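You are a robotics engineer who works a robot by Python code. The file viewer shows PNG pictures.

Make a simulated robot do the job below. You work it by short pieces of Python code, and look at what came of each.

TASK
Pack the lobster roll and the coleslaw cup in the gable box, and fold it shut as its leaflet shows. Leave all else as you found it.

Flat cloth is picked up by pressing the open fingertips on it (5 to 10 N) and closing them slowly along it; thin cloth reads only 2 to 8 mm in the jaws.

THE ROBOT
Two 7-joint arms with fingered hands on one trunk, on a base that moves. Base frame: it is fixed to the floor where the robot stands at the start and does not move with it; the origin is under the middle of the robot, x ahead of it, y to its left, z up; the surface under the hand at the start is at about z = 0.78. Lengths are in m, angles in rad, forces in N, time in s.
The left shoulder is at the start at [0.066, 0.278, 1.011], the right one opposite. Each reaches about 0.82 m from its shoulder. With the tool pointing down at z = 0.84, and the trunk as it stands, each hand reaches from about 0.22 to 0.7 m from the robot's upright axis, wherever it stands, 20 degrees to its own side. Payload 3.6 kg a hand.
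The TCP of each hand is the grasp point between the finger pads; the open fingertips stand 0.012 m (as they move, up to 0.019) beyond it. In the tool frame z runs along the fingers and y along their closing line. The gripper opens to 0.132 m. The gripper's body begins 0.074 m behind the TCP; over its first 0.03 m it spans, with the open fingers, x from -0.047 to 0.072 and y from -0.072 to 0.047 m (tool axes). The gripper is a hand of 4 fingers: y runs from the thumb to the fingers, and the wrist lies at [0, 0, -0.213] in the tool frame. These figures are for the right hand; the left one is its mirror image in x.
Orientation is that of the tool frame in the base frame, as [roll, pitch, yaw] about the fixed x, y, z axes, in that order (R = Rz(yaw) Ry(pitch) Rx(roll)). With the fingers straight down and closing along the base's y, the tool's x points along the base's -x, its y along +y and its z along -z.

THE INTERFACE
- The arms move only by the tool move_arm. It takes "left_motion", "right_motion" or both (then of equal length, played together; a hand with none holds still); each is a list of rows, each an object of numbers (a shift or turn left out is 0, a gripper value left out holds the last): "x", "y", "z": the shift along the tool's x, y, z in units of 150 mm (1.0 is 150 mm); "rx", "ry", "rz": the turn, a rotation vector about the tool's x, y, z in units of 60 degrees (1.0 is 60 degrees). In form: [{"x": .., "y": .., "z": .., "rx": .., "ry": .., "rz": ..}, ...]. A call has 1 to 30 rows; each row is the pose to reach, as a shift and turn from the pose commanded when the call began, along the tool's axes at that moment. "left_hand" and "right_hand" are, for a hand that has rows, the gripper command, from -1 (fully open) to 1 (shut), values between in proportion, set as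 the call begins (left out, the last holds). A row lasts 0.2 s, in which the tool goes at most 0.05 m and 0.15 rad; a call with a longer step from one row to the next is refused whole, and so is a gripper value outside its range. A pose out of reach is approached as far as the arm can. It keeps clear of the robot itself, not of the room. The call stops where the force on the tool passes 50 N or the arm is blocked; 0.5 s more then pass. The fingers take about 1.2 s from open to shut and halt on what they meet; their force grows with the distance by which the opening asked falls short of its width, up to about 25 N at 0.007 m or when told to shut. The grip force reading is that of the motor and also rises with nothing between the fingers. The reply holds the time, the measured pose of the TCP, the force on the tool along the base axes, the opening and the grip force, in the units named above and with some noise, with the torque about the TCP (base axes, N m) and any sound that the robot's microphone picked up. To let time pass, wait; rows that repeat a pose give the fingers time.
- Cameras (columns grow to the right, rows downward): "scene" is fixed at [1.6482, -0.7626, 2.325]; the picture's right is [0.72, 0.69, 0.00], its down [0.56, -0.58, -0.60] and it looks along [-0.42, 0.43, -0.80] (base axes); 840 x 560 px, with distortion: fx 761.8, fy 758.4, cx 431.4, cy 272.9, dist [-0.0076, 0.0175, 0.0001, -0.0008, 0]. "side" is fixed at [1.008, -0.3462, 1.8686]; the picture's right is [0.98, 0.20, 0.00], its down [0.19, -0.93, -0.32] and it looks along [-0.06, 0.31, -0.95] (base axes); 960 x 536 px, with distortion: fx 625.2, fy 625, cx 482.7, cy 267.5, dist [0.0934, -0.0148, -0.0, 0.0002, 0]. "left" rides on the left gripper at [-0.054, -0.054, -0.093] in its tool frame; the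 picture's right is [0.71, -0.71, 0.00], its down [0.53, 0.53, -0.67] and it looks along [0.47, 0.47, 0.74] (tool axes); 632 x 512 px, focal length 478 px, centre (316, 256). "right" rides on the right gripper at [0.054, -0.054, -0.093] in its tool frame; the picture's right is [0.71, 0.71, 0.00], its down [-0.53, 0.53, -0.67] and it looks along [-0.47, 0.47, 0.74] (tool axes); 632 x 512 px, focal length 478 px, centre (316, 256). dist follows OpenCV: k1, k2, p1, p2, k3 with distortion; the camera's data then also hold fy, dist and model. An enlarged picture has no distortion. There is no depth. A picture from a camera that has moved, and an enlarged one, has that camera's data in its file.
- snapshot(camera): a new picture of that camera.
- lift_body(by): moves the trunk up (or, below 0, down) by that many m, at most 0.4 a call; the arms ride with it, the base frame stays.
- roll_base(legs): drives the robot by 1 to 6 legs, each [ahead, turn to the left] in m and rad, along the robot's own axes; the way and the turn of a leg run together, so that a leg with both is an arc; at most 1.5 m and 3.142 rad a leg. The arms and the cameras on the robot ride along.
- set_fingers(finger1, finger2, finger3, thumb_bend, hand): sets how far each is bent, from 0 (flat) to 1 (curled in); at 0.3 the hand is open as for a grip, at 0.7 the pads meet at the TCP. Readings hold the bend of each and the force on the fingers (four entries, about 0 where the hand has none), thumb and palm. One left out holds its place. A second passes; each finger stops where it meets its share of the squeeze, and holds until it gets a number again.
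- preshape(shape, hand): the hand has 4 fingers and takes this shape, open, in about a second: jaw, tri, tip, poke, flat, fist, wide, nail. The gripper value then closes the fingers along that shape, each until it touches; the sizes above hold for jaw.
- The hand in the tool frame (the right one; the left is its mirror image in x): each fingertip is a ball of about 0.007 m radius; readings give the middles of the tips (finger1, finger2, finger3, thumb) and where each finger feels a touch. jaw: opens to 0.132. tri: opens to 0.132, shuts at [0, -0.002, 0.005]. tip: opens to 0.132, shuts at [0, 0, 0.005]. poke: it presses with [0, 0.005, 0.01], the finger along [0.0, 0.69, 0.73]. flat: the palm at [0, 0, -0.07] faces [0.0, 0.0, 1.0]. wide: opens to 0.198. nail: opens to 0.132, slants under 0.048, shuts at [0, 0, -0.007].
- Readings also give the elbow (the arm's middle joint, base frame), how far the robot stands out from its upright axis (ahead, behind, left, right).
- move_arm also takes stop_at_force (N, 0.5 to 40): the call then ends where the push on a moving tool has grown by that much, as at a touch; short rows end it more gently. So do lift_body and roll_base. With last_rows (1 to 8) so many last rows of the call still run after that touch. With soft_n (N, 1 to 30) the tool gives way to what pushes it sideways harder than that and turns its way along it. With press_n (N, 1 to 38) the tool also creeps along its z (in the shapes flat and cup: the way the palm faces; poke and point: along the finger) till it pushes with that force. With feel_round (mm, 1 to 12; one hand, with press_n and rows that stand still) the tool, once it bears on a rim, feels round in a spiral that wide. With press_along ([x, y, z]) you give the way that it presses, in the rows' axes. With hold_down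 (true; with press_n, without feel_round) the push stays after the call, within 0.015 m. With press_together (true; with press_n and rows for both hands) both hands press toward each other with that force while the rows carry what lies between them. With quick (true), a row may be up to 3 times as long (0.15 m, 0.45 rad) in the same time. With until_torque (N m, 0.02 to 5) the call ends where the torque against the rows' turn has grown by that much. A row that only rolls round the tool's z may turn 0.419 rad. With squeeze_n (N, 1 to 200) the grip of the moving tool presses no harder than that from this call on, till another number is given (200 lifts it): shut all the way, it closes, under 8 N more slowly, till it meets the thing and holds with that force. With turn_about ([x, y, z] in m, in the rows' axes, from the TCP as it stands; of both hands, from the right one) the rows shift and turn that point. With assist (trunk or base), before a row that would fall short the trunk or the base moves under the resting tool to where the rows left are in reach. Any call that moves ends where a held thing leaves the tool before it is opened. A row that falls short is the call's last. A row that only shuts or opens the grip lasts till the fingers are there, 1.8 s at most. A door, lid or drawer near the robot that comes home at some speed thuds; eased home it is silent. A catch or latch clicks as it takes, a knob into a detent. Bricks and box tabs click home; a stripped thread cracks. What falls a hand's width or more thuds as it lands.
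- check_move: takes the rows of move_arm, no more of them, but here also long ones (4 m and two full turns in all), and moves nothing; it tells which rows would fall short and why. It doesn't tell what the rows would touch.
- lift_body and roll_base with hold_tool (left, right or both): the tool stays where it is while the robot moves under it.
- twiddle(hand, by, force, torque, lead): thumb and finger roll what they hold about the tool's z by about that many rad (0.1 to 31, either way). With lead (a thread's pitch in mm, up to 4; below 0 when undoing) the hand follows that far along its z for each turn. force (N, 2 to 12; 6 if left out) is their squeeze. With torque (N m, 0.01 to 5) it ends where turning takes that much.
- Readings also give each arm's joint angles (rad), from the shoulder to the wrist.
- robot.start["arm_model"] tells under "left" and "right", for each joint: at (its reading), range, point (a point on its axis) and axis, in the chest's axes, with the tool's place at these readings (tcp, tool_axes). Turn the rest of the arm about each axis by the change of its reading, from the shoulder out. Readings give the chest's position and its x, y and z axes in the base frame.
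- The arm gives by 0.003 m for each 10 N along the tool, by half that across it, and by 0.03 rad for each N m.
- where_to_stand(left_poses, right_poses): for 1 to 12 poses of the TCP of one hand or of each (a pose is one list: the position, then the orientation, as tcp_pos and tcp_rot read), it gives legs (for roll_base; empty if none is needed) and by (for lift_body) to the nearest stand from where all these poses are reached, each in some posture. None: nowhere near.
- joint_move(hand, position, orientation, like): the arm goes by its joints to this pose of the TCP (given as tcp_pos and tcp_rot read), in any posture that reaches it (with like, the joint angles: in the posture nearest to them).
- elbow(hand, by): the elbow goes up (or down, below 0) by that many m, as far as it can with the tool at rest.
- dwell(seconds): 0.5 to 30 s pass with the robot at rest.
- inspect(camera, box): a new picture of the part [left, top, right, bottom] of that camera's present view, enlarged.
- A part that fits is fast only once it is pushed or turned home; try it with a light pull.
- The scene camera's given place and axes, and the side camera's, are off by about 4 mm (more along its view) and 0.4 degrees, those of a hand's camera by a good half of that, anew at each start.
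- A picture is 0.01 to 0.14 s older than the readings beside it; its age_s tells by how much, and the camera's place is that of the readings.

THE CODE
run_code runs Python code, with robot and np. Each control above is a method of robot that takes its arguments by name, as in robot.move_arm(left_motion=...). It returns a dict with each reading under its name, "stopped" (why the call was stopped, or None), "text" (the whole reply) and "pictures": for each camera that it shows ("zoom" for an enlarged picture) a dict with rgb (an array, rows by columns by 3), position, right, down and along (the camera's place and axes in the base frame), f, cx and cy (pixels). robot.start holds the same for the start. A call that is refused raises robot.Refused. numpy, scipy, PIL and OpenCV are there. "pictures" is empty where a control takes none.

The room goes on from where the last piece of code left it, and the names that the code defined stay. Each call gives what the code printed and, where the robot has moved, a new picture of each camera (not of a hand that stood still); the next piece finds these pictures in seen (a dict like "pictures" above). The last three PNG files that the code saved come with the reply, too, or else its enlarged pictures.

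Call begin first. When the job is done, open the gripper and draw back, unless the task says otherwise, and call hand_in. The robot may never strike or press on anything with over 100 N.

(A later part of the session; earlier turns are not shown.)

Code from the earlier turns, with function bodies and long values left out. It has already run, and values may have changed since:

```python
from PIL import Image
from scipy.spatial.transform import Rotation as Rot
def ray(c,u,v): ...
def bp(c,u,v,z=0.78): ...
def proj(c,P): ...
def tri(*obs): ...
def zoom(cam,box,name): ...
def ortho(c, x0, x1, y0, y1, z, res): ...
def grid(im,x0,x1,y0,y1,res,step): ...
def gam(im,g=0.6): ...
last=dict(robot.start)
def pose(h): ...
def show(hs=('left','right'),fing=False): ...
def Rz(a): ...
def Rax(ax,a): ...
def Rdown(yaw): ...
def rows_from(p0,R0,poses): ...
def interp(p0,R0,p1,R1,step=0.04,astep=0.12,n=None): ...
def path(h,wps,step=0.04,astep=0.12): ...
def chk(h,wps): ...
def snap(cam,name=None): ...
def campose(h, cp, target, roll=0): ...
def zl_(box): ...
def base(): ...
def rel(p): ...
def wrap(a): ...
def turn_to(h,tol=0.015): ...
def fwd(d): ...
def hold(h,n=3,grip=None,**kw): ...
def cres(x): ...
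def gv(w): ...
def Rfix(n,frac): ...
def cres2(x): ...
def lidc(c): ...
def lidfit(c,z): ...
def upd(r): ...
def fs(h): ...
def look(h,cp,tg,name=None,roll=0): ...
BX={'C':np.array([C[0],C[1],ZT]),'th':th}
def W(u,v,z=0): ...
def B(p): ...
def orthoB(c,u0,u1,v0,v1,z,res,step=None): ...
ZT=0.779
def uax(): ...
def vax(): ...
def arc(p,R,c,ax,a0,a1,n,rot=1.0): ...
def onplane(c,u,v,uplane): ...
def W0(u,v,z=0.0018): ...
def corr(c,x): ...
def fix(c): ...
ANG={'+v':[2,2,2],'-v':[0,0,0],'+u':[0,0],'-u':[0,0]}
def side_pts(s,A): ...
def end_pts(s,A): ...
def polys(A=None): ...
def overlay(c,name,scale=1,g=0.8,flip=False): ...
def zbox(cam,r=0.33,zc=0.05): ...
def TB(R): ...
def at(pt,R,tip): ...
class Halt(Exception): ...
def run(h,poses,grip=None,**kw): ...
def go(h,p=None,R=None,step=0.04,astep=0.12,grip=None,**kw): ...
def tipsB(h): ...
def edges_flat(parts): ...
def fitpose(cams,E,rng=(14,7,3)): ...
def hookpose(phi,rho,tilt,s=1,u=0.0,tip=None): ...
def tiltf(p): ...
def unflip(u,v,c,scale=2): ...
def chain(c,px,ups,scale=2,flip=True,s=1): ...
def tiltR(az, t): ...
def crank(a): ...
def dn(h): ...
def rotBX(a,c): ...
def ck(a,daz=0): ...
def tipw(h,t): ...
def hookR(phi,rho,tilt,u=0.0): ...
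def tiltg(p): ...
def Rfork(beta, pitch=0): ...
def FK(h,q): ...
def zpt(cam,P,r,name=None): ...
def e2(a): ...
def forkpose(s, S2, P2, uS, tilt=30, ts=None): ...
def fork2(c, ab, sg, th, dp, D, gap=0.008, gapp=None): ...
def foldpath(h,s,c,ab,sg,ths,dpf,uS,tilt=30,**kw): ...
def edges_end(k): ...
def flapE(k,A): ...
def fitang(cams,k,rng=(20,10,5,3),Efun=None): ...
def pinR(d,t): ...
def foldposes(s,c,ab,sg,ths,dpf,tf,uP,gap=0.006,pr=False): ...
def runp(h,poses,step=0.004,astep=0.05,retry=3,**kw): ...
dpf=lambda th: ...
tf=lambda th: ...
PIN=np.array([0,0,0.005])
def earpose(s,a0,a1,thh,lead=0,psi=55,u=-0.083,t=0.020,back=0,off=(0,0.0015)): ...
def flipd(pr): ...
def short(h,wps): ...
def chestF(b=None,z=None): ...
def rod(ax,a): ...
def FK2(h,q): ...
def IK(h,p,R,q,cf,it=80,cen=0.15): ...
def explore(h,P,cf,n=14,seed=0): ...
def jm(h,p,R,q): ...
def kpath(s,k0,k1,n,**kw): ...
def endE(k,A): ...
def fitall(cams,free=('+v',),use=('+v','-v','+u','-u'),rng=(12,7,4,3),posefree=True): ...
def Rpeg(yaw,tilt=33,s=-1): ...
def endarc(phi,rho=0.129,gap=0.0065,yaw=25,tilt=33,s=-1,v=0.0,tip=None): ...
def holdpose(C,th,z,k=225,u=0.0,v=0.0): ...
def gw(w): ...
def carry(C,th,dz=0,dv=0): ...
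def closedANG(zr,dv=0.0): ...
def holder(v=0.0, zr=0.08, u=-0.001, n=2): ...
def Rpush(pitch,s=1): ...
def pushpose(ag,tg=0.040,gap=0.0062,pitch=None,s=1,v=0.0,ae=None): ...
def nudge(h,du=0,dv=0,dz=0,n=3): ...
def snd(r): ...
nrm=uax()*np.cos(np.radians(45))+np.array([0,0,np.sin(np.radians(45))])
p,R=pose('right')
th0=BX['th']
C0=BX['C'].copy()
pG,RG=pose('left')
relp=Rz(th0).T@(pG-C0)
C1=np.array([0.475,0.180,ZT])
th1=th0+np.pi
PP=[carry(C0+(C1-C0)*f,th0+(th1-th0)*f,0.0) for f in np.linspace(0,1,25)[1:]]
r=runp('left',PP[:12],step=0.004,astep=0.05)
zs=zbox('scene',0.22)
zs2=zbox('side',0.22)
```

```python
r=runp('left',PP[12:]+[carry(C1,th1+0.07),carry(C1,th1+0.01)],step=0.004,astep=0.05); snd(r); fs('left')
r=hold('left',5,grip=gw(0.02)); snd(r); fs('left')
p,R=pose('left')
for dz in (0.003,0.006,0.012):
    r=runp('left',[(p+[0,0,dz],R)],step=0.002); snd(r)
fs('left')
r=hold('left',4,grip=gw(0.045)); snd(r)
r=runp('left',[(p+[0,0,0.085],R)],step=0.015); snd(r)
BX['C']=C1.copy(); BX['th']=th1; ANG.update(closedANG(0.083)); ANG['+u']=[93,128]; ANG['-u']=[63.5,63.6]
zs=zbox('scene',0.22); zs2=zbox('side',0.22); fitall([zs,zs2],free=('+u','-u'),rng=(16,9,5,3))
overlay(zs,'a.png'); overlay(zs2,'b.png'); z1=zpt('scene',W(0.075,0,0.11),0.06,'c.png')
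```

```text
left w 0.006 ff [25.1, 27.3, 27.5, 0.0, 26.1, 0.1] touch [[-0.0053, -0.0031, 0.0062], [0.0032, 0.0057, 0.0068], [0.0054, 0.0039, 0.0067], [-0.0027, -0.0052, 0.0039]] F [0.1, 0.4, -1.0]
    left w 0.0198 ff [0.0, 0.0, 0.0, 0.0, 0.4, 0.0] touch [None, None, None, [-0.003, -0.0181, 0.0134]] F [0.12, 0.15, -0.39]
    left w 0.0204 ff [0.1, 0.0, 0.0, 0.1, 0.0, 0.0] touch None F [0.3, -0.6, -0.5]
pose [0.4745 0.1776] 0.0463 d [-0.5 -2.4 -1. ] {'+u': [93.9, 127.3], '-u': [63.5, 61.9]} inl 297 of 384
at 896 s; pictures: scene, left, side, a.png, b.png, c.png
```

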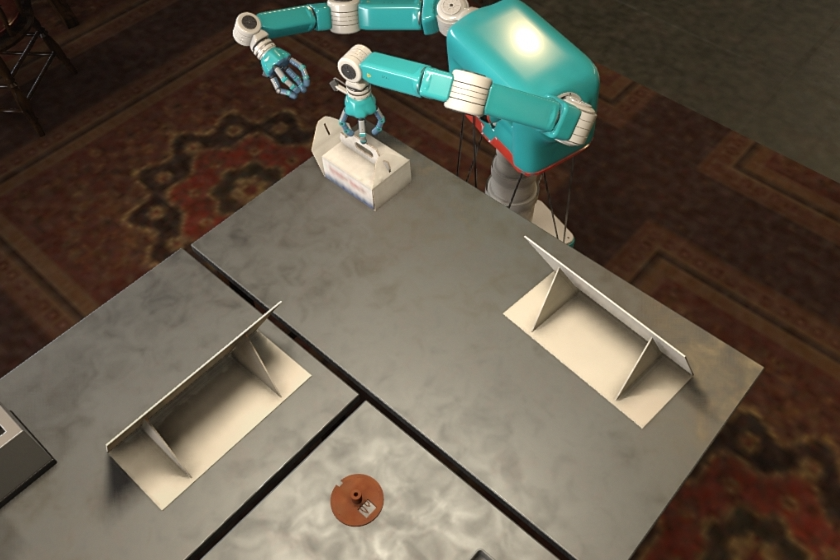

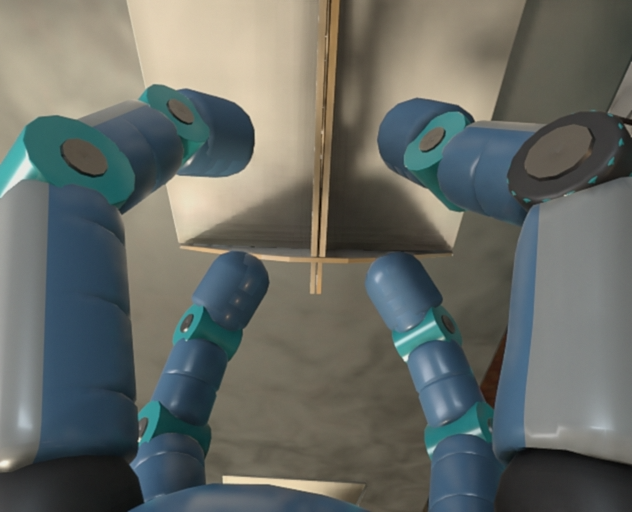

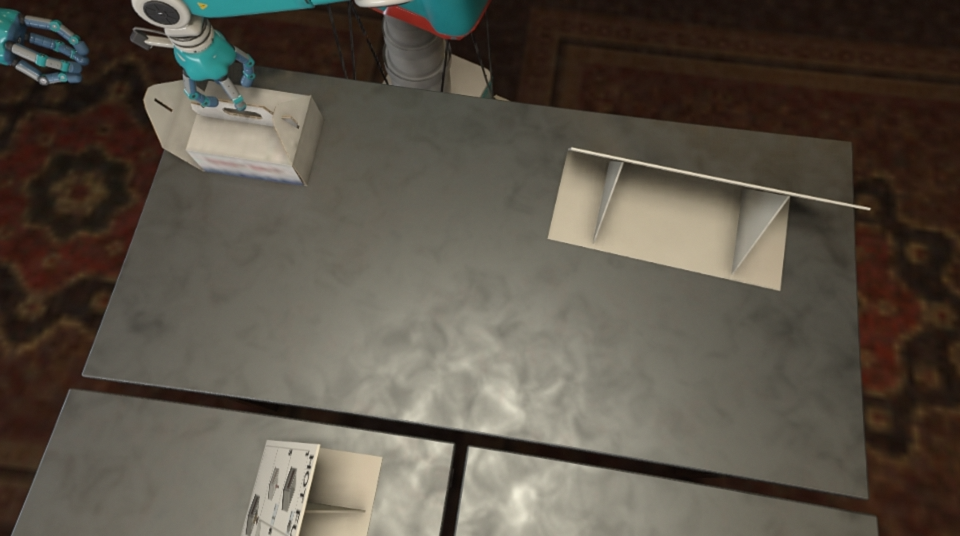

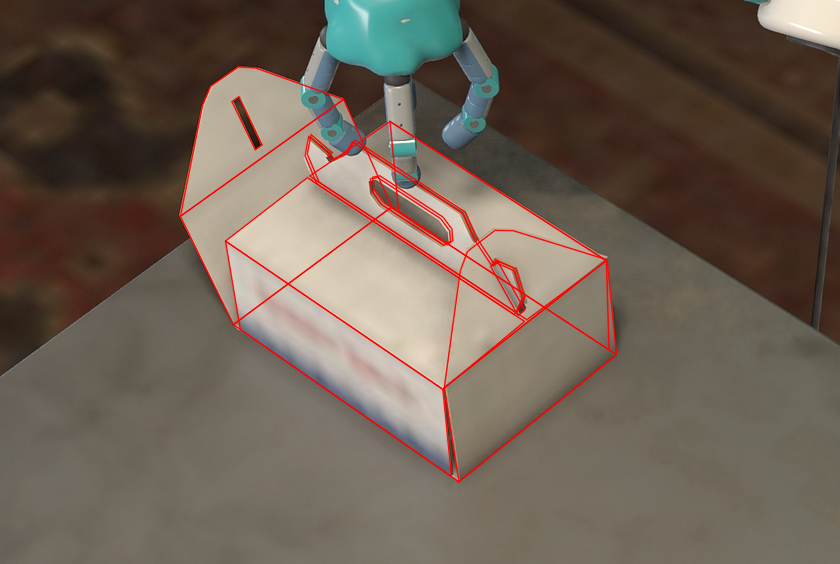

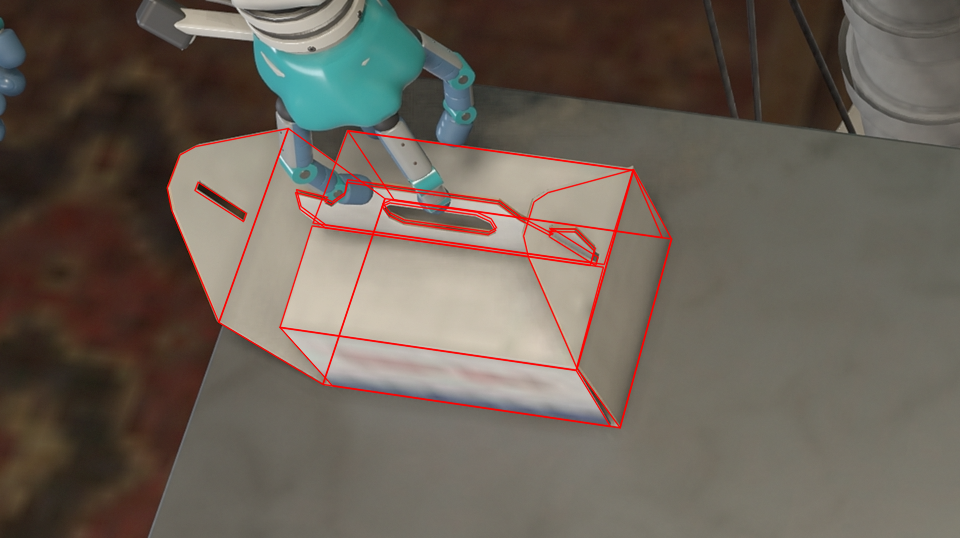

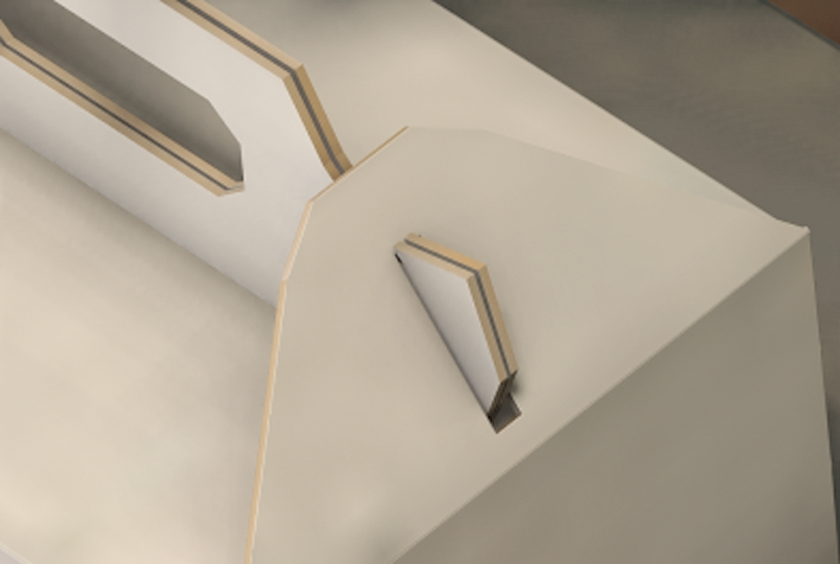

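```python
def earhold(n=0.0068,tg=0.028,pitch=40,k=0,back=0,ag=127.3,ae=93.9):
    q=np.array([0.101,0.001])+0.081*e2(ae)+tg*e2(ag)+n*e2(ag-90)
    R=Rpush(pitch,1)@Rax([0,0,1],k*np.pi/2)
    return at(W(q[0],0,q[1]),R,PIN)-R[:,2]*back,R
show(fing=True)
for k in range(4):
    print('k',k); explore('left',[earhold(k=k,back=0.06),earhold(k=k)],chestF(),8)
p,R=pose('left')
for k in range(4):
    pe,Re=earhold(k=k,back=0.06); print(k,np.degrees(Rot.from_matrix(R.T@Re).magnitude()),short('left',[(pe+[0,0,0.06],Re),(pe,Re),earhold(k=k)]))
```

```text
t 895.8 stopped None base [0.6408, 0.6335, -1.826] chest [0.6359, 0.6147, 1.0104]
  left p [0.4769, 0.1769, 0.9613] rot [3.129, 0.005, 0.865] F [-0.2, -0.3, 0.2] w 0.0442 gf 0.1 elb [0.7504, 0.2759, 1.1912]
    bend [0.56, 0.56, 0.56, 0.57] ff [0.0, 0.0, 0.0, 0.0, 0.0, 0.0] tips [[-0.0296, 0.0001, 0.0046], [-0.0001, 0.0293, 0.0054], [0.0288, -0.0003, 0.0052], [-0.0003, -0.0286, 0.0061]] q [2.251, 0.318, -1.751, 1.054, 2.288, -1.461, 2.18]
  right p [0.2151, 0.1798, 0.9507] rot [2.257, 0.65, 2.1] F [0.6, 0.1, 0.2] w 0.0304 gf 0.1 elb [0.1223, 0.4384, 1.013]
    bend [0.61, 0.61, 0.61, 0.61] ff [0.1, 0.1, 0.0, 0.0, 0.0, 0.1] tips [[0.0206, -0.0002, 0.0048], [-0.0003, 0.0216, 0.0049], [-0.0218, 0.0003, 0.0042], [0.0003, -0.022, 0.0052]] q [1.363, 0.962, -0.806, 0.754, 2.358, -1.913, -2.332]
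k 0
  q0 [ 1.25  1.11 -0.86  2.13 -1.51  0.9  -2.37] q1 [ 1.31  0.98 -1.03  2.05 -1.66  0.81 -2.29] margin 0.39 j 4 elb [0.26 0.5  0.03] [0.29 0.46 0.02]
  q0 [ 2.42  1.06 -2.37  2.12  0.46  0.21  2.25] q1 [ 2.24  0.93 -2.22  2.05  0.67  0.09  2.05] margin 0.19 j 3 elb [0.21 0.42 0.25] [0.25 0.39 0.23]
  q0 [ 1.41  1.19 -1.07  2.13  1.7  -0.75  0.76] q1 [ 1.37  1.01 -1.11  2.06  1.5  -0.75  0.86] margin 0.38 j 4 elb [0.25 0.5  0.06] [0.29 0.46 0.03]
  q0 [ 2.49  1.   -2.48  2.12 -2.34 -0.26 -1.2 ] q1 [ 2.29  0.9  -2.29  2.05 -2.12 -0.13 -1.42] margin 0.09 j 3 elb [0.2  0.4  0.27] [0.25 0.38 0.24]
k 1
  q0 [ 2.27  1.16 -2.17  2.13 -0.37  0.2   1.46] q1 [ 2.16  0.98 -2.12  2.05 -0.45  0.08  1.55] margin 0.38 j 4 elb [0.21 0.44 0.22] [0.26 0.4  0.21]
  q0 [ 1.94  1.25 -1.74  2.14 -1.12  0.39  2.13] q1 [ 1.97  1.05 -1.87  2.06 -1.3   0.23  2.33] margin 0.37 j 4 elb [0.23 0.48 0.16] [0.27 0.43 0.17]
  q0 [ 1.45  1.2  -1.12  2.14  1.72 -0.72 -0.82] q1 [ 1.4   1.02 -1.15  2.06  1.51 -0.72 -0.71] margin 0.38 j 4 elb [0.25 0.5  0.07] [0.29 0.46 0.04]
  q0 [ 2.44  1.05 -2.39  2.12 -2.61 -0.22 -2.53] q1 [ 2.24  0.94 -2.22  2.05 -2.53 -0.09 -2.61] margin 0.17 j 3 elb [0.2  0.41 0.26] [0.25 0.39 0.23]
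k 2
  q0 [ 1.77  1.26 -1.54  2.14 -1.25  0.49  0.66] q1 [ 1.67  1.08 -1.49  2.06 -1.52  0.48  0.87] margin 0.37 j 4 elb [0.24 0.49 0.14] [0.28 0.46 0.11]
  q0 [ 2.28  1.15 -2.18  2.13  2.82 -0.2   2.98] q1 [ 2.17  0.97 -2.13  2.05  2.84 -0.08  2.98] margin 0.02 j 7 elb [0.21 0.44 0.23] [0.26 0.4  0.21]
  q0 [ 2.34  1.12 -2.26  2.13  0.    0.19 -0.46] q1 [ 2.19  0.97 -2.15  2.05 -0.13  0.07 -0.32] margin 0.3 j 3 elb [0.21 0.43 0.24] [0.26 0.4  0.21]
  q0 [ 1.31  1.15 -0.94  2.13  1.66 -0.84 -2.37] q1 [ 1.31  0.98 -1.03  2.05  1.48 -0.81 -2.29] margin 0.38 j 4 elb [0.26 0.5  0.04] [0.29 0.46 0.02]
k 3
  q0 [ 1.53  1.23 -1.23  2.14 -1.38  0.65 -0.84] q1 [ 1.5   1.05 -1.28  2.06 -1.59  0.62 -0.7 ] margin 0.38 j 4 elb [0.25 0.5  0.09] [0.29 0.46 0.07]
  q0 [ 1.69  1.25 -1.42  2.14  1.84 -0.55  2.26] q1 [ 1.6   1.07 -1.41  2.06  1.59 -0.53  2.44] margin 0.37 j 4 elb [0.24 0.49 0.12] [0.28 0.46 0.09]
  q0 [ 1.22  1.09 -0.81  2.13  1.61 -0.93  2.35] q1 [ 1.18  0.9  -0.86  2.05  1.42 -0.95  2.4 ] margin 0.39 j 4 elb [0.26 0.49 0.02] [ 0.29  0.46 -0.02]
  q0 [ 1.99  1.24 -1.81  2.14 -1.06  0.35 -1.06] q1 [ 1.84  1.07 -1.7   2.06 -1.43  0.34 -0.73] margin 0.37 j 4 elb [0.23 0.48 0.17] [0.27 0.45 0.14]
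  q0 [ 2.49  1.   -2.48  2.12 -2.33 -0.27  0.36] q1 [ 2.29  0.9  -2.29  2.05 -2.11 -0.14  0.13] margin 0.09 j 3 elb [0.2  0.4  0.27] [0.25 0.37 0.24]
0 101.74020692353002 every row is in reach
1 178.56755636176703 left hand would fall short: row 1, 2, 3 (row 1: joint 5, 7 at its end (1 is at the shoulder); short by 0.077 m and 1.833 rad; another posture of the arm reaches the last pose; with assist the robot looks for a place from which the rows are in reach)
2 99.10387735442441 left hand would fall short: row 1 (row 1: joint 5, 7 at its end (1 is at the shoulder); short by 0.003 m and 0.052 rad; another posture of the arm reaches the last pose; with assist the robot looks for a place from which the rows are in reach)
3 50.35803239499724 every row is in reach
at 896 s; pictures: scene, side
```

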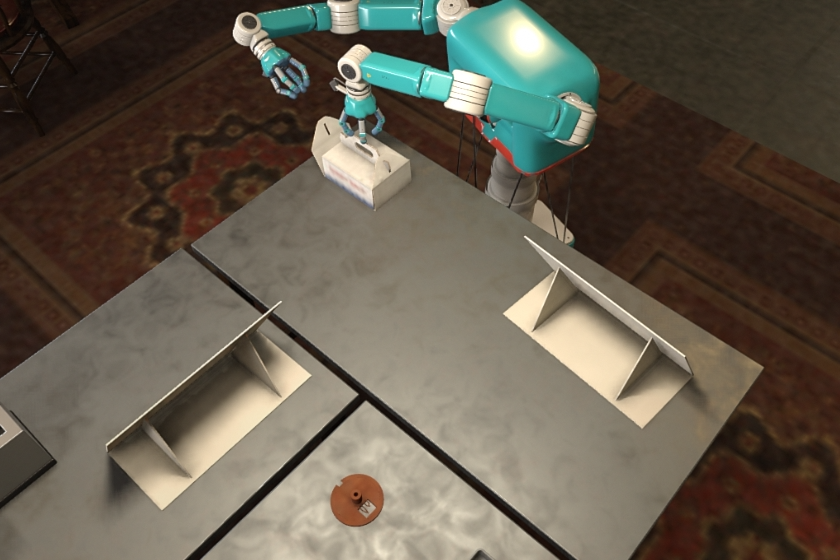

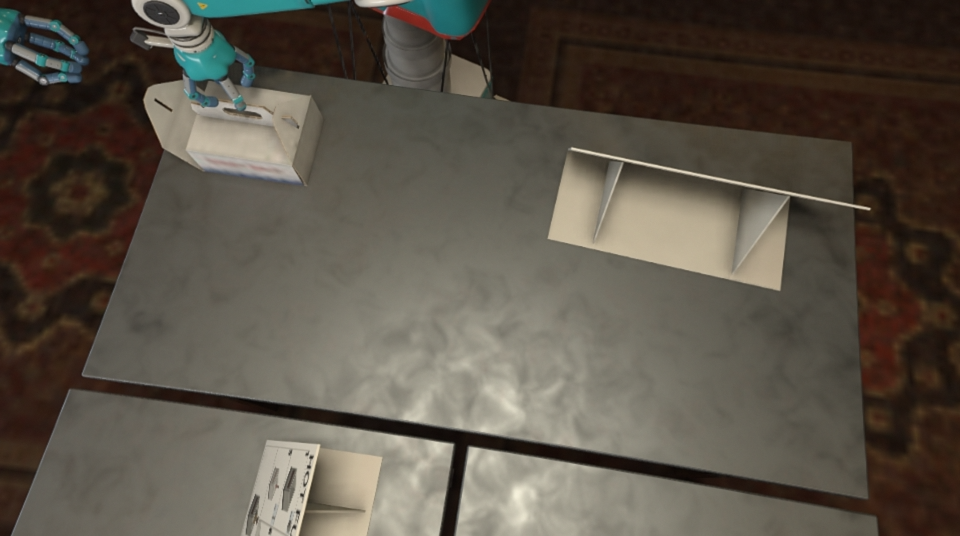

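```python
LA,e=tri((fix(seen['scene']),526,237),(fix(seen['side']),571,149)); print(LA,e)
LB,e=tri((fix(seen['scene']),689,360),(fix(seen['side']),870,209)); print(LB,e)
def ldist(p):
    p=np.array(p); t=np.clip((p-LA)@(LB-LA)/((LB-LA)@(LB-LA)),0,1); return np.linalg.norm(p-LA-t*(LB-LA))
def armpts(h):
    pc,Rc=chestF(); return pc+FK2(h,last[h+'_joint angles'])[2]@Rc.T
def armdist(h='left'):
    A=armpts(h); return min(ldist(A[i]*(1-f)+A[j]*f) for i,j in ((1,3),(3,5)) for f in np.linspace(0,1,11))
ke=dict(k=3,pitch=48)
pe,Re=earhold(back=0.05,**ke); p,R=pose('left')
for pr in interp(p,R,pe+[0,0,0.035],Re,n=5):
    go('left',*pr,step=0.025); print(last['left_elbow'],round(armdist(),3))
    if armdist()<0.15: break
```

```text
[1.0454 0.1436 1.0358] [0.0006, 0.0006]
[1.4716 0.1323 1.0287] [0.0001, 0.0001]
[0.8071, 0.2595, 1.2074] 0.31
[0.8643, 0.2497, 1.2138] 0.274
[0.9165, 0.2447, 1.2095] 0.237
[0.9691, 0.2518, 1.1959] 0.206
[1.0183, 0.2536, 1.1792] 0.183
at 900 s; pictures: scene, left, side
```

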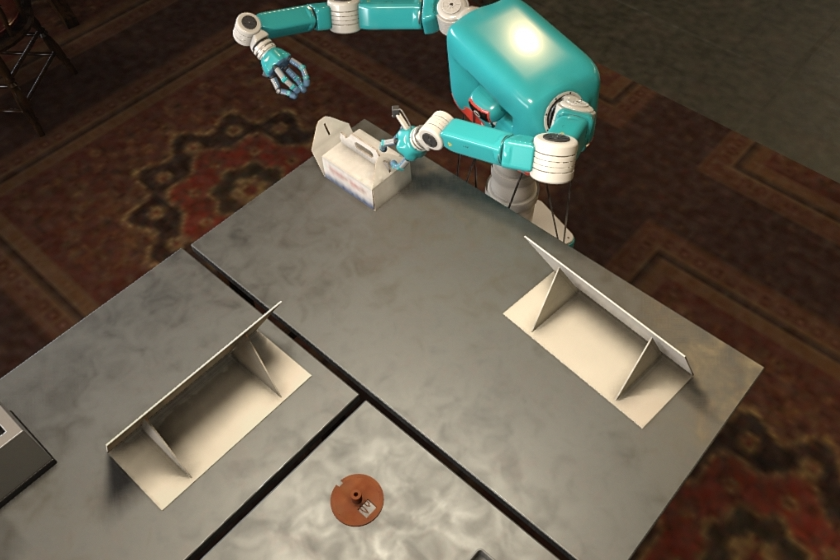

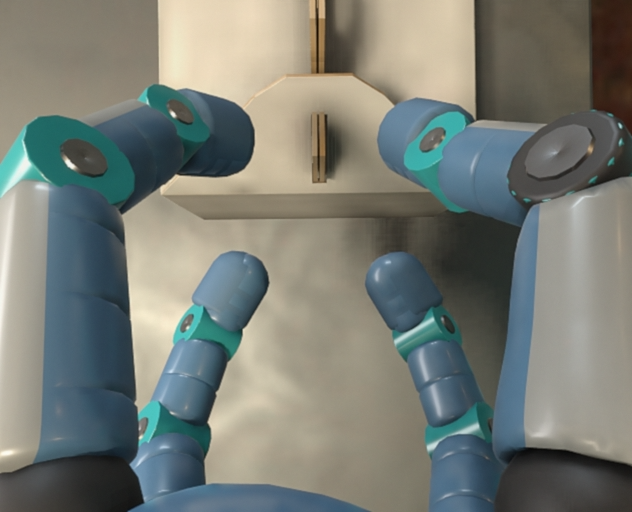

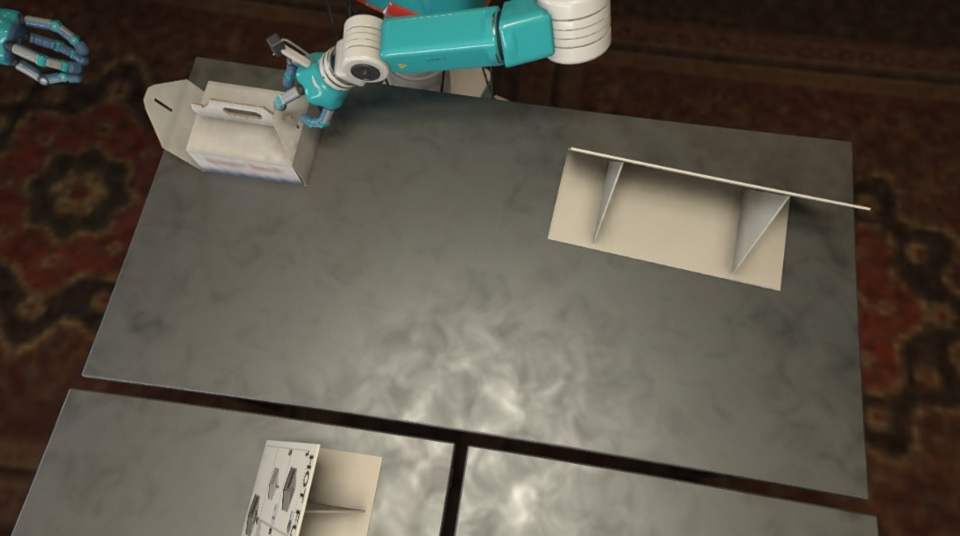

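```python
hold('left',4,grip=gw(0.018))
for b_ in (0.045,0.018):
    go('left',*earhold(back=b_,**ke),step=0.012); print(last['left_elbow'],round(armdist(),3))
print(tipsB('left')); c=snap('left'); overlay(c,'a.png',1.5); z2=zpt('side',W(0.085,0,0.11),0.08,'b.png')
```

```text
[1.0056, 0.2448, 1.1674] 0.171
[0.9838, 0.2388, 1.1627] 0.169
[[ 0.0877 -0.0096  0.1295]
 [ 0.1041 -0.0095  0.1142]
 [ 0.1038  0.0116  0.1151]
 [ 0.0875  0.0118  0.129 ]]
at 904 s; pictures: scene, left, side, a.png, b.png
```

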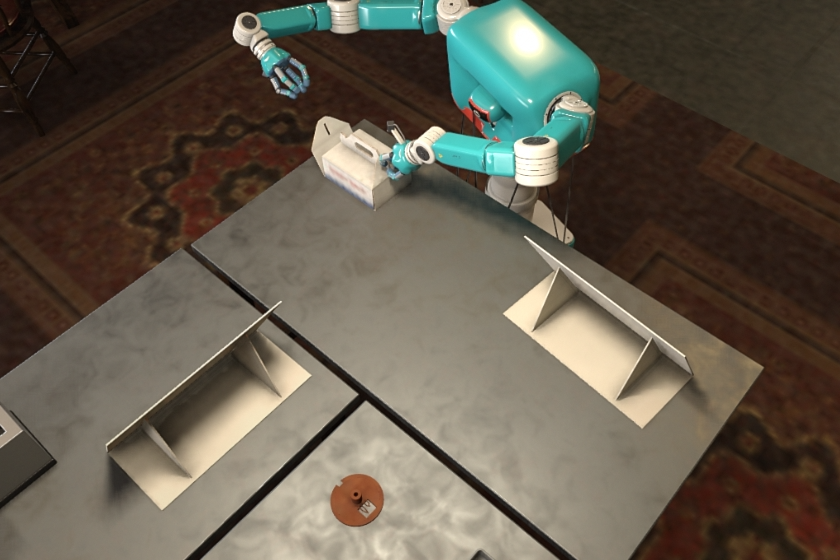

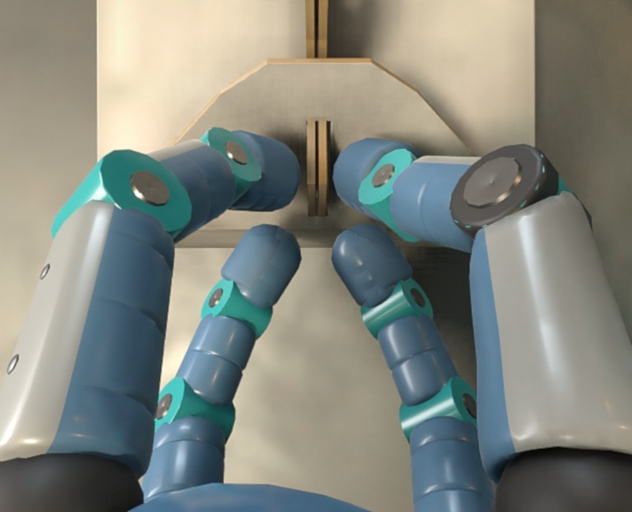

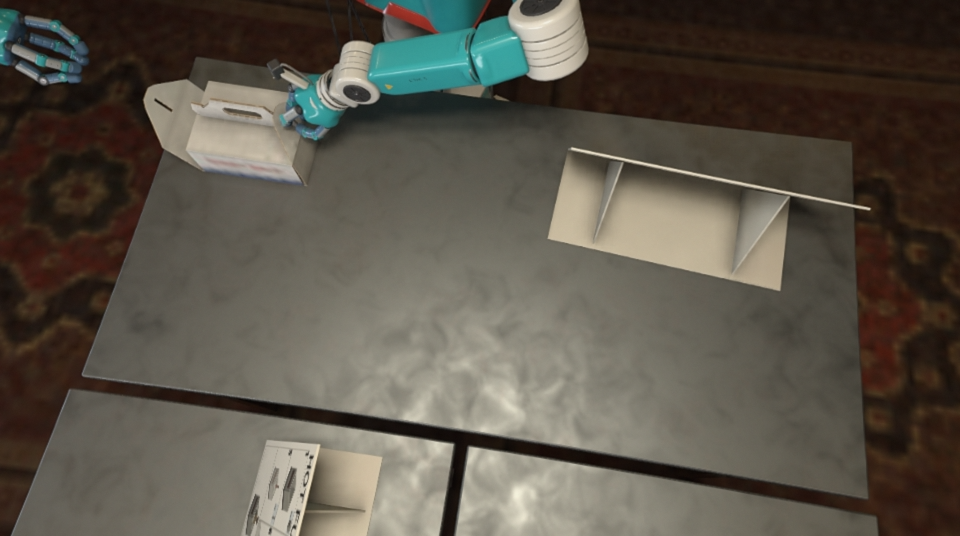

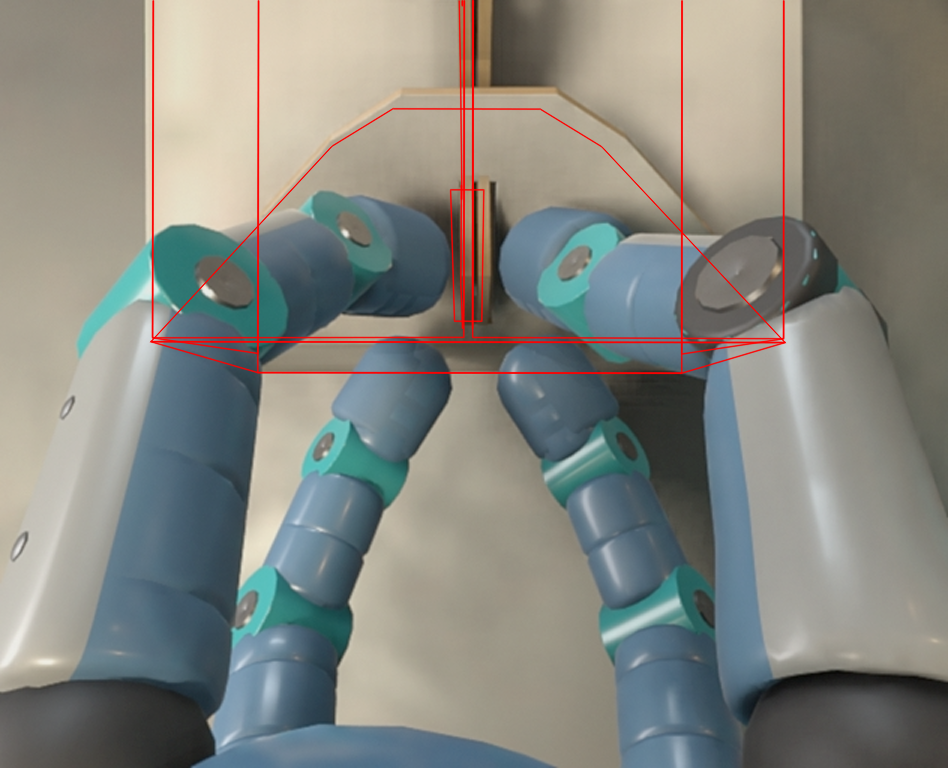

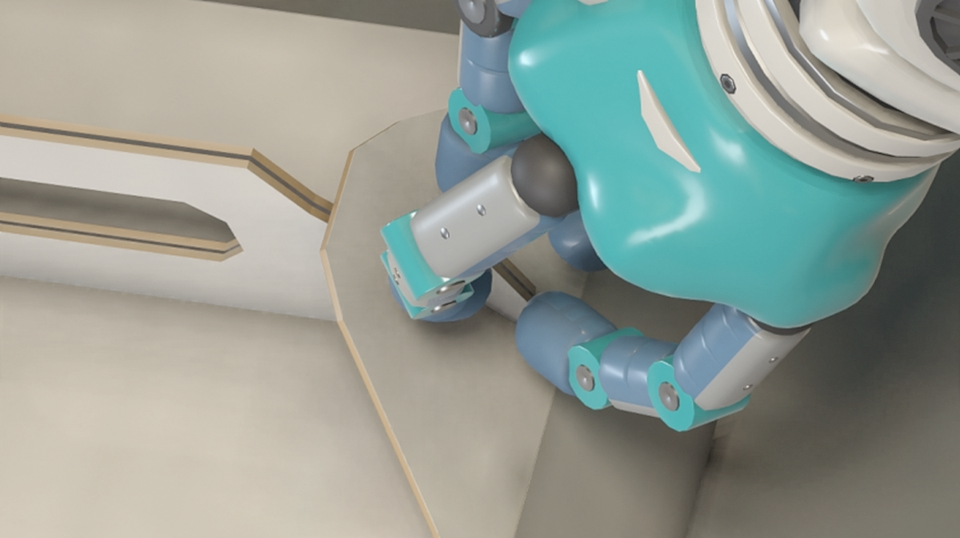

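```python
def along(h,d,n=2):
    rows=[dict(z=float(d*(k+1)/n/0.15)) for k in range(n)]+[dict(z=float(d/0.15))]
    return upd(robot.move_arm(**{h+'_motion':rows}))
r=along('left',0.011,3); snd(r); fs('left')
r=hold('left',3,grip=gw(0.011)); fs('left')
for i in range(5):
    r=along('left',0.0018,1); snd(r); ff=last['left_finger forces']; print(ff,tipsB('left')[[0,3]].mean(0))
    if sum(ff)>0.7: break
r=hold('left',6,grip=1.0,squeeze_n=12); snd(r); fs('left'); print(tipsB('left'))
c=snap('left'); overlay(c,'a.png',1.5); z2=zpt('side',W(0.085,0,0.11),0.08,'b.png'); z1=zpt('scene',W(0.075,0,0.11),0.08,'c.png')
```

```text
left w 0.0177 ff [0.0, 0.0, 0.0, 0.2, 0.2, 0.0] touch [None, None, None, [-0.0042, -0.0169, 0.0133]] F [0.7, -0.3, -0.1]
    left w 0.0145 ff [5.6, 6.3, 6.4, 0.1, 5.2, 0.0] touch [[-0.0046, -0.003, 0.003], [0.0031, 0.0044, 0.0071], [0.0063, 0.0025, 0.0083], [-0.0036, -0.0065, 0.0028]] F [0.32, 0.32, -0.08]
[7.7, 10.5, 9.7, 0.1, 7.3, 0.0] [0.0858 0.001  0.1197]
    left w 0.0147 ff [8.0, 9.6, 9.7, 0.0, 7.2, 0.0] touch [[-0.0049, -0.0039, 0.0034], [0.0026, 0.0061, 0.0083], [0.0074, 0.0024, 0.0077], [-0.003, -0.0059, 0.0031]] F [1.12, -0.44, 0.91]
[[ 0.0861 -0.0056  0.1196]
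 [ 0.0943 -0.0042  0.1115]
 [ 0.0945  0.0073  0.1108]
 [ 0.0849  0.0072  0.1197]]
at 909 s; pictures: scene, left, side, a.png, b.png, c.png
```

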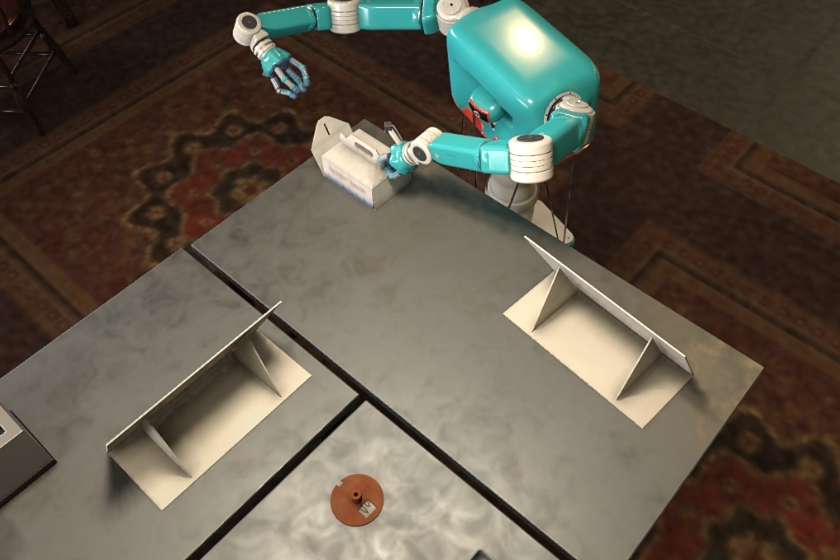

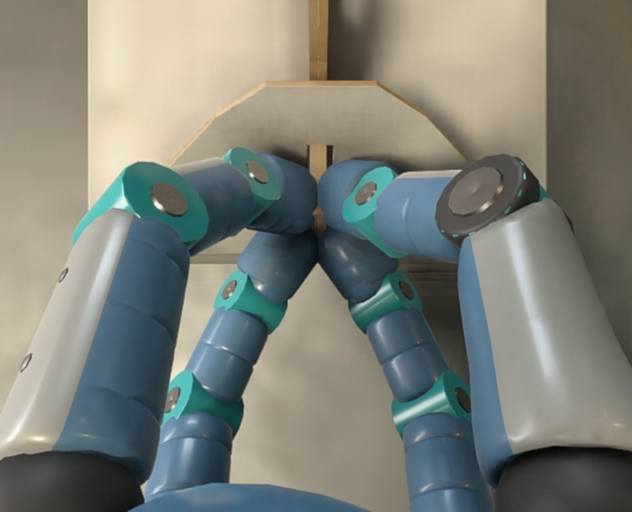

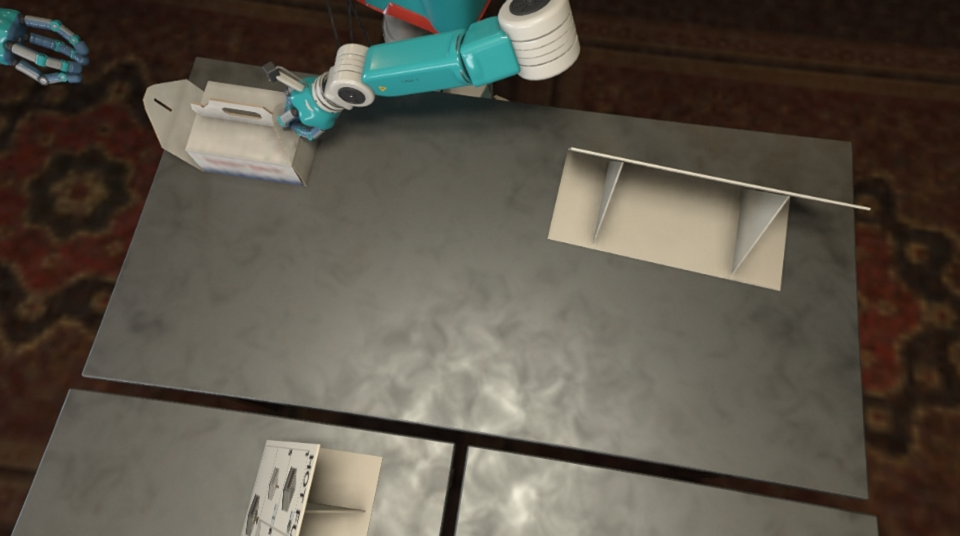

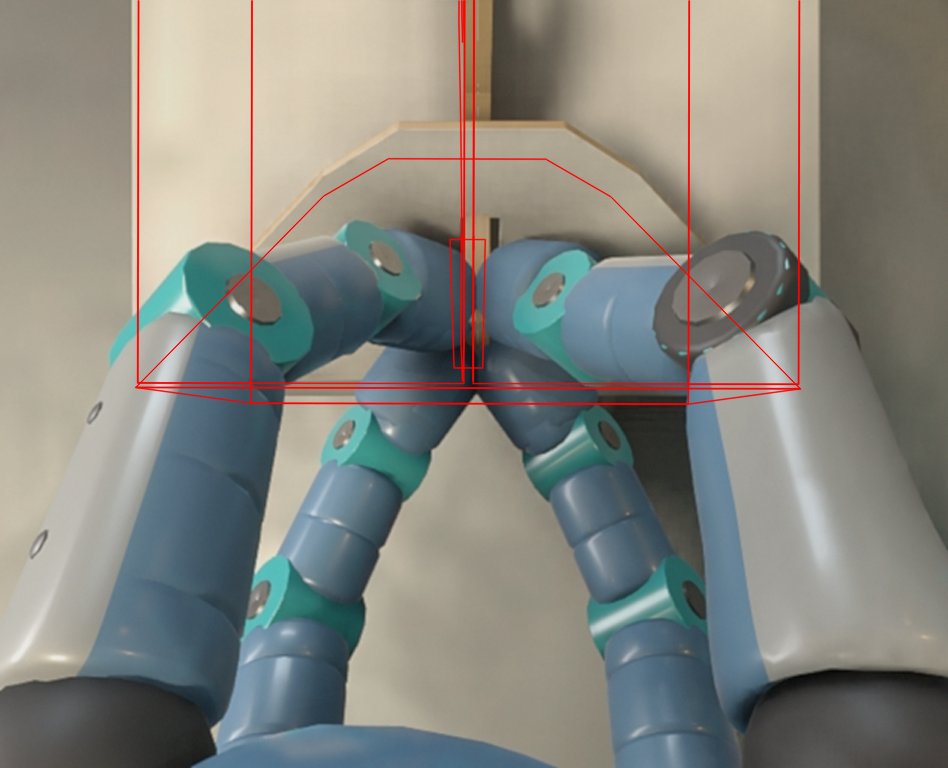

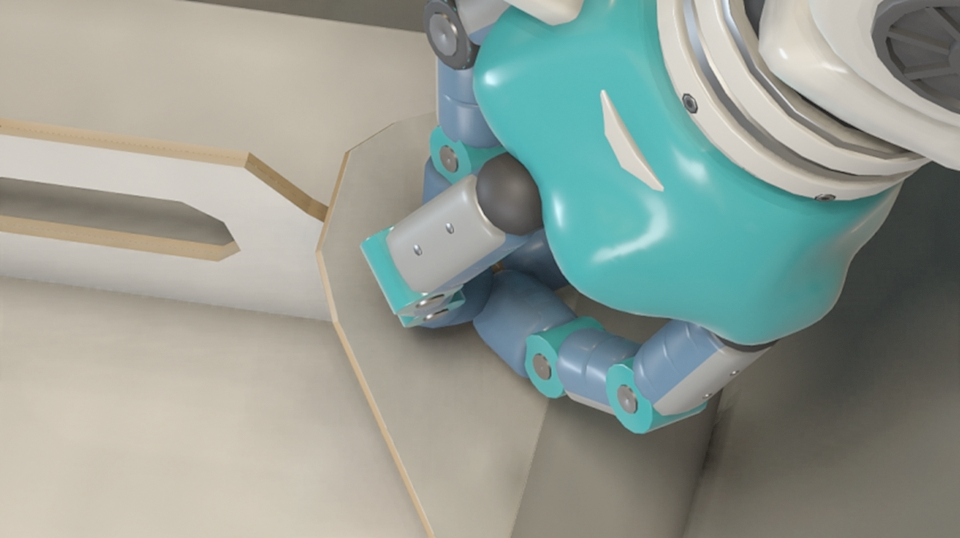

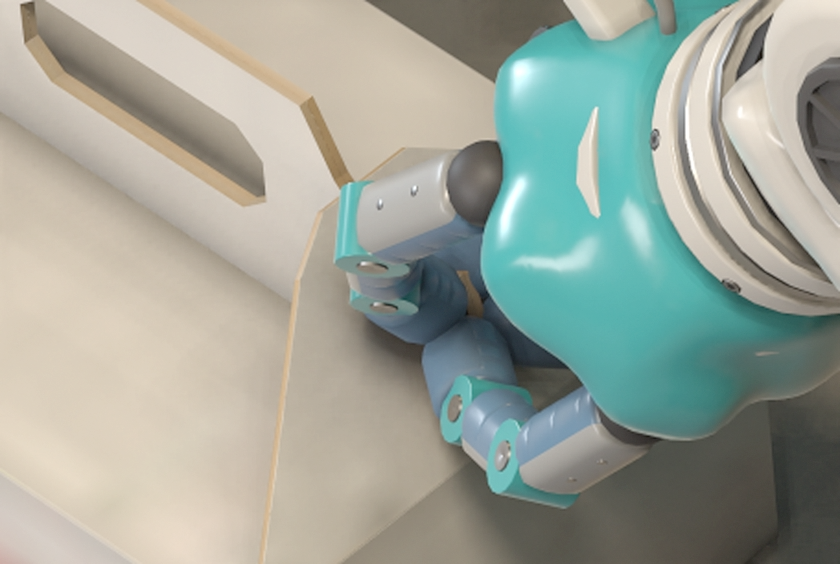

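```python
r=hold('left',4,grip=gw(0.0165)); snd(r); fs('left'); print(tipsB('left'),last['left_fingertips'])
for i in range(7):
    r=along('left',0.0015,1); snd(r); r=hold('left',2); ff=last['left_finger forces']; print(ff,last.get('left_touch'),tipsB('left')[[0,3]].mean(0))
    if sum(ff)>0.6: break
c=snap('left'); overlay(c,'a.png',1.5); z2=zpt('side',W(0.085,0,0.11),0.08,'b.png')
```

```text
left w 0.0171 ff [1.5, 0.6, 0.7, 0.1, 1.4, 0.0] touch [[-0.0055, -0.004, 0.0028], [0.0018, 0.0058, 0.005], [0.0067, 0.0015, 0.0046], [-0.0037, -0.0066, 0.0023]] F [1.42, 0.11, 0.72]
[[ 0.0843 -0.0078  0.1203]
 [ 0.0935 -0.0072  0.1109]
 [ 0.0938  0.0063  0.1096]
 [ 0.0826  0.0072  0.1197]] [[-0.01, 0.0, 0.0017], [-0.0004, 0.0089, 0.0025], [0.01, 0.0001, 0.0032], [0.0, -0.0112, 0.0032]]
[2.3, 1.6, 1.3, 0.0, 2.5, 0.0] [[-0.0064, -0.0045, 0.0029], [0.0018, 0.0046, 0.0052], [0.0048, 0.0022, 0.0054], [-0.0038, -0.0073, 0.0039]] [0.0823 0.     0.1182]
at 911 s; pictures: scene, side, a.png, b.png
```

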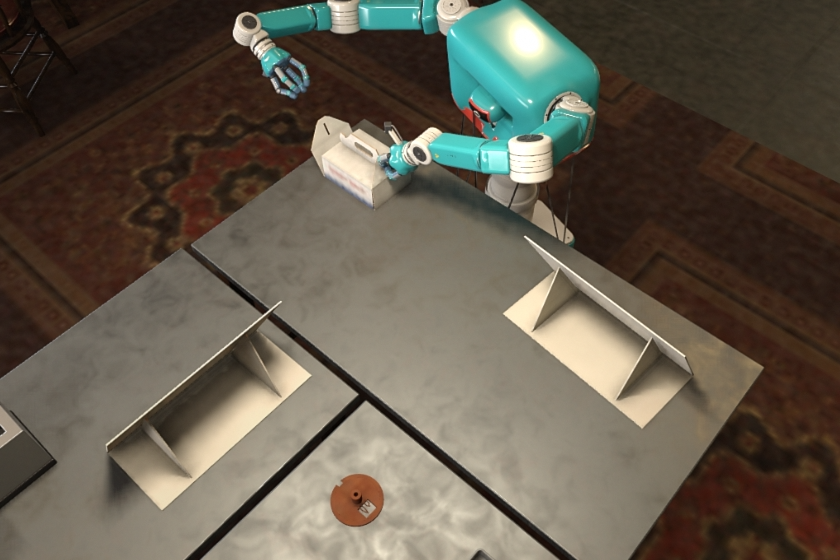

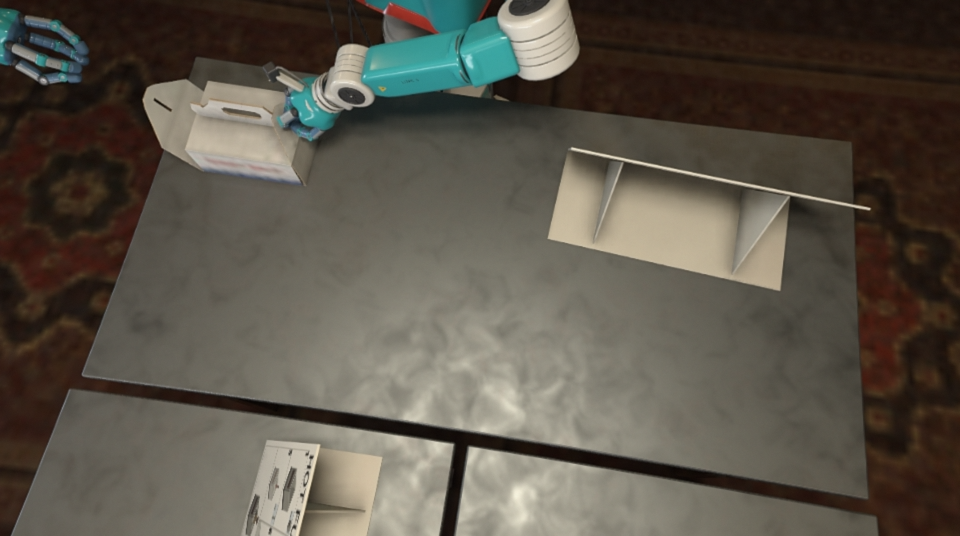

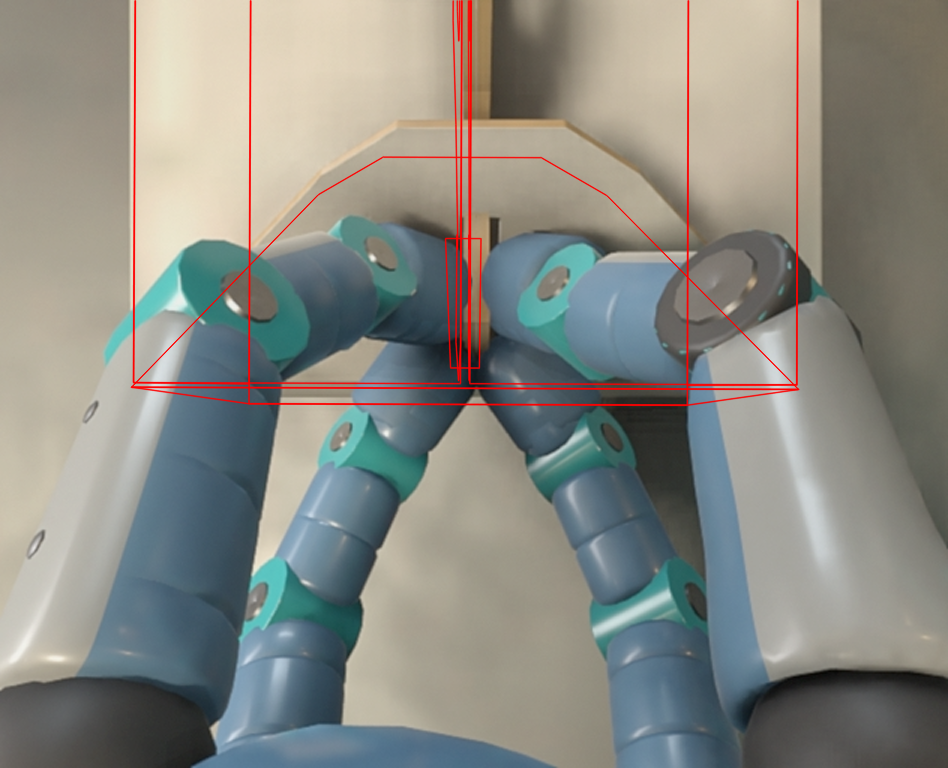

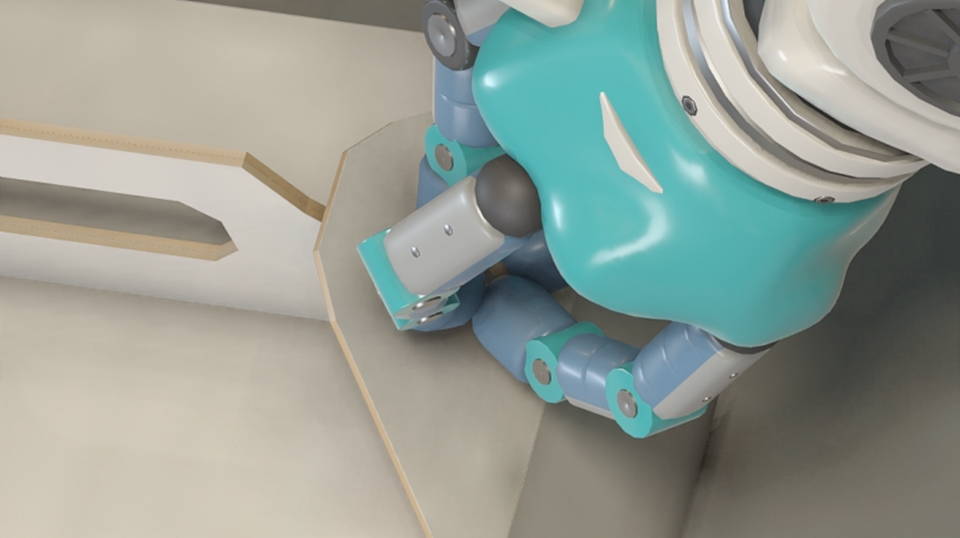

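```python
r=along('left',-0.002,1)
r=hold('left',5,grip=gw(0.026)); snd(r); fs('left'); print(tipsB('left'),last['left_fingertips'])
r=hold('left',5,grip=gw(0.018)); snd(r); fs('left')
if sum(last['left_finger forces'])<0.5:
  for i in range(7):
    r=along('left',0.0015,1); snd(r); r=hold('left',2); ff=last['left_finger forces']; print(ff,last.get('left_touch'),tipsB('left')[[0,3]].mean(0))
    if sum(ff)>0.6: break
c=snap('left'); overlay(c,'a.png',1.5); z2=zpt('side',W(0.085,0,0.11),0.08,'b.png')
```

```text
left w 0.0258 ff [0.1, 0.0, 0.1, 0.0, 0.5, 0.0] touch [None, None, None, [-0.0038, -0.0204, 0.0127]] F [0.09, -0.24, 0.12]
[[ 0.0785 -0.0131  0.1218]
 [ 0.0979 -0.0135  0.1038]
 [ 0.0977  0.0135  0.1036]
 [ 0.0777  0.0133  0.1215]] [[-0.019, 0.0002, 0.0047], [-0.0006, 0.0192, 0.0051], [0.0185, 0.0002, 0.0054], [-0.0005, -0.0187, 0.0055]]
    left w 0.0172 ff [0.2, 0.1, 0.1, 0.0, 0.2, 0.1] touch None F [0.11, -0.16, 0.33]
at 915 s; pictures: scene, side, a.png, b.png
```

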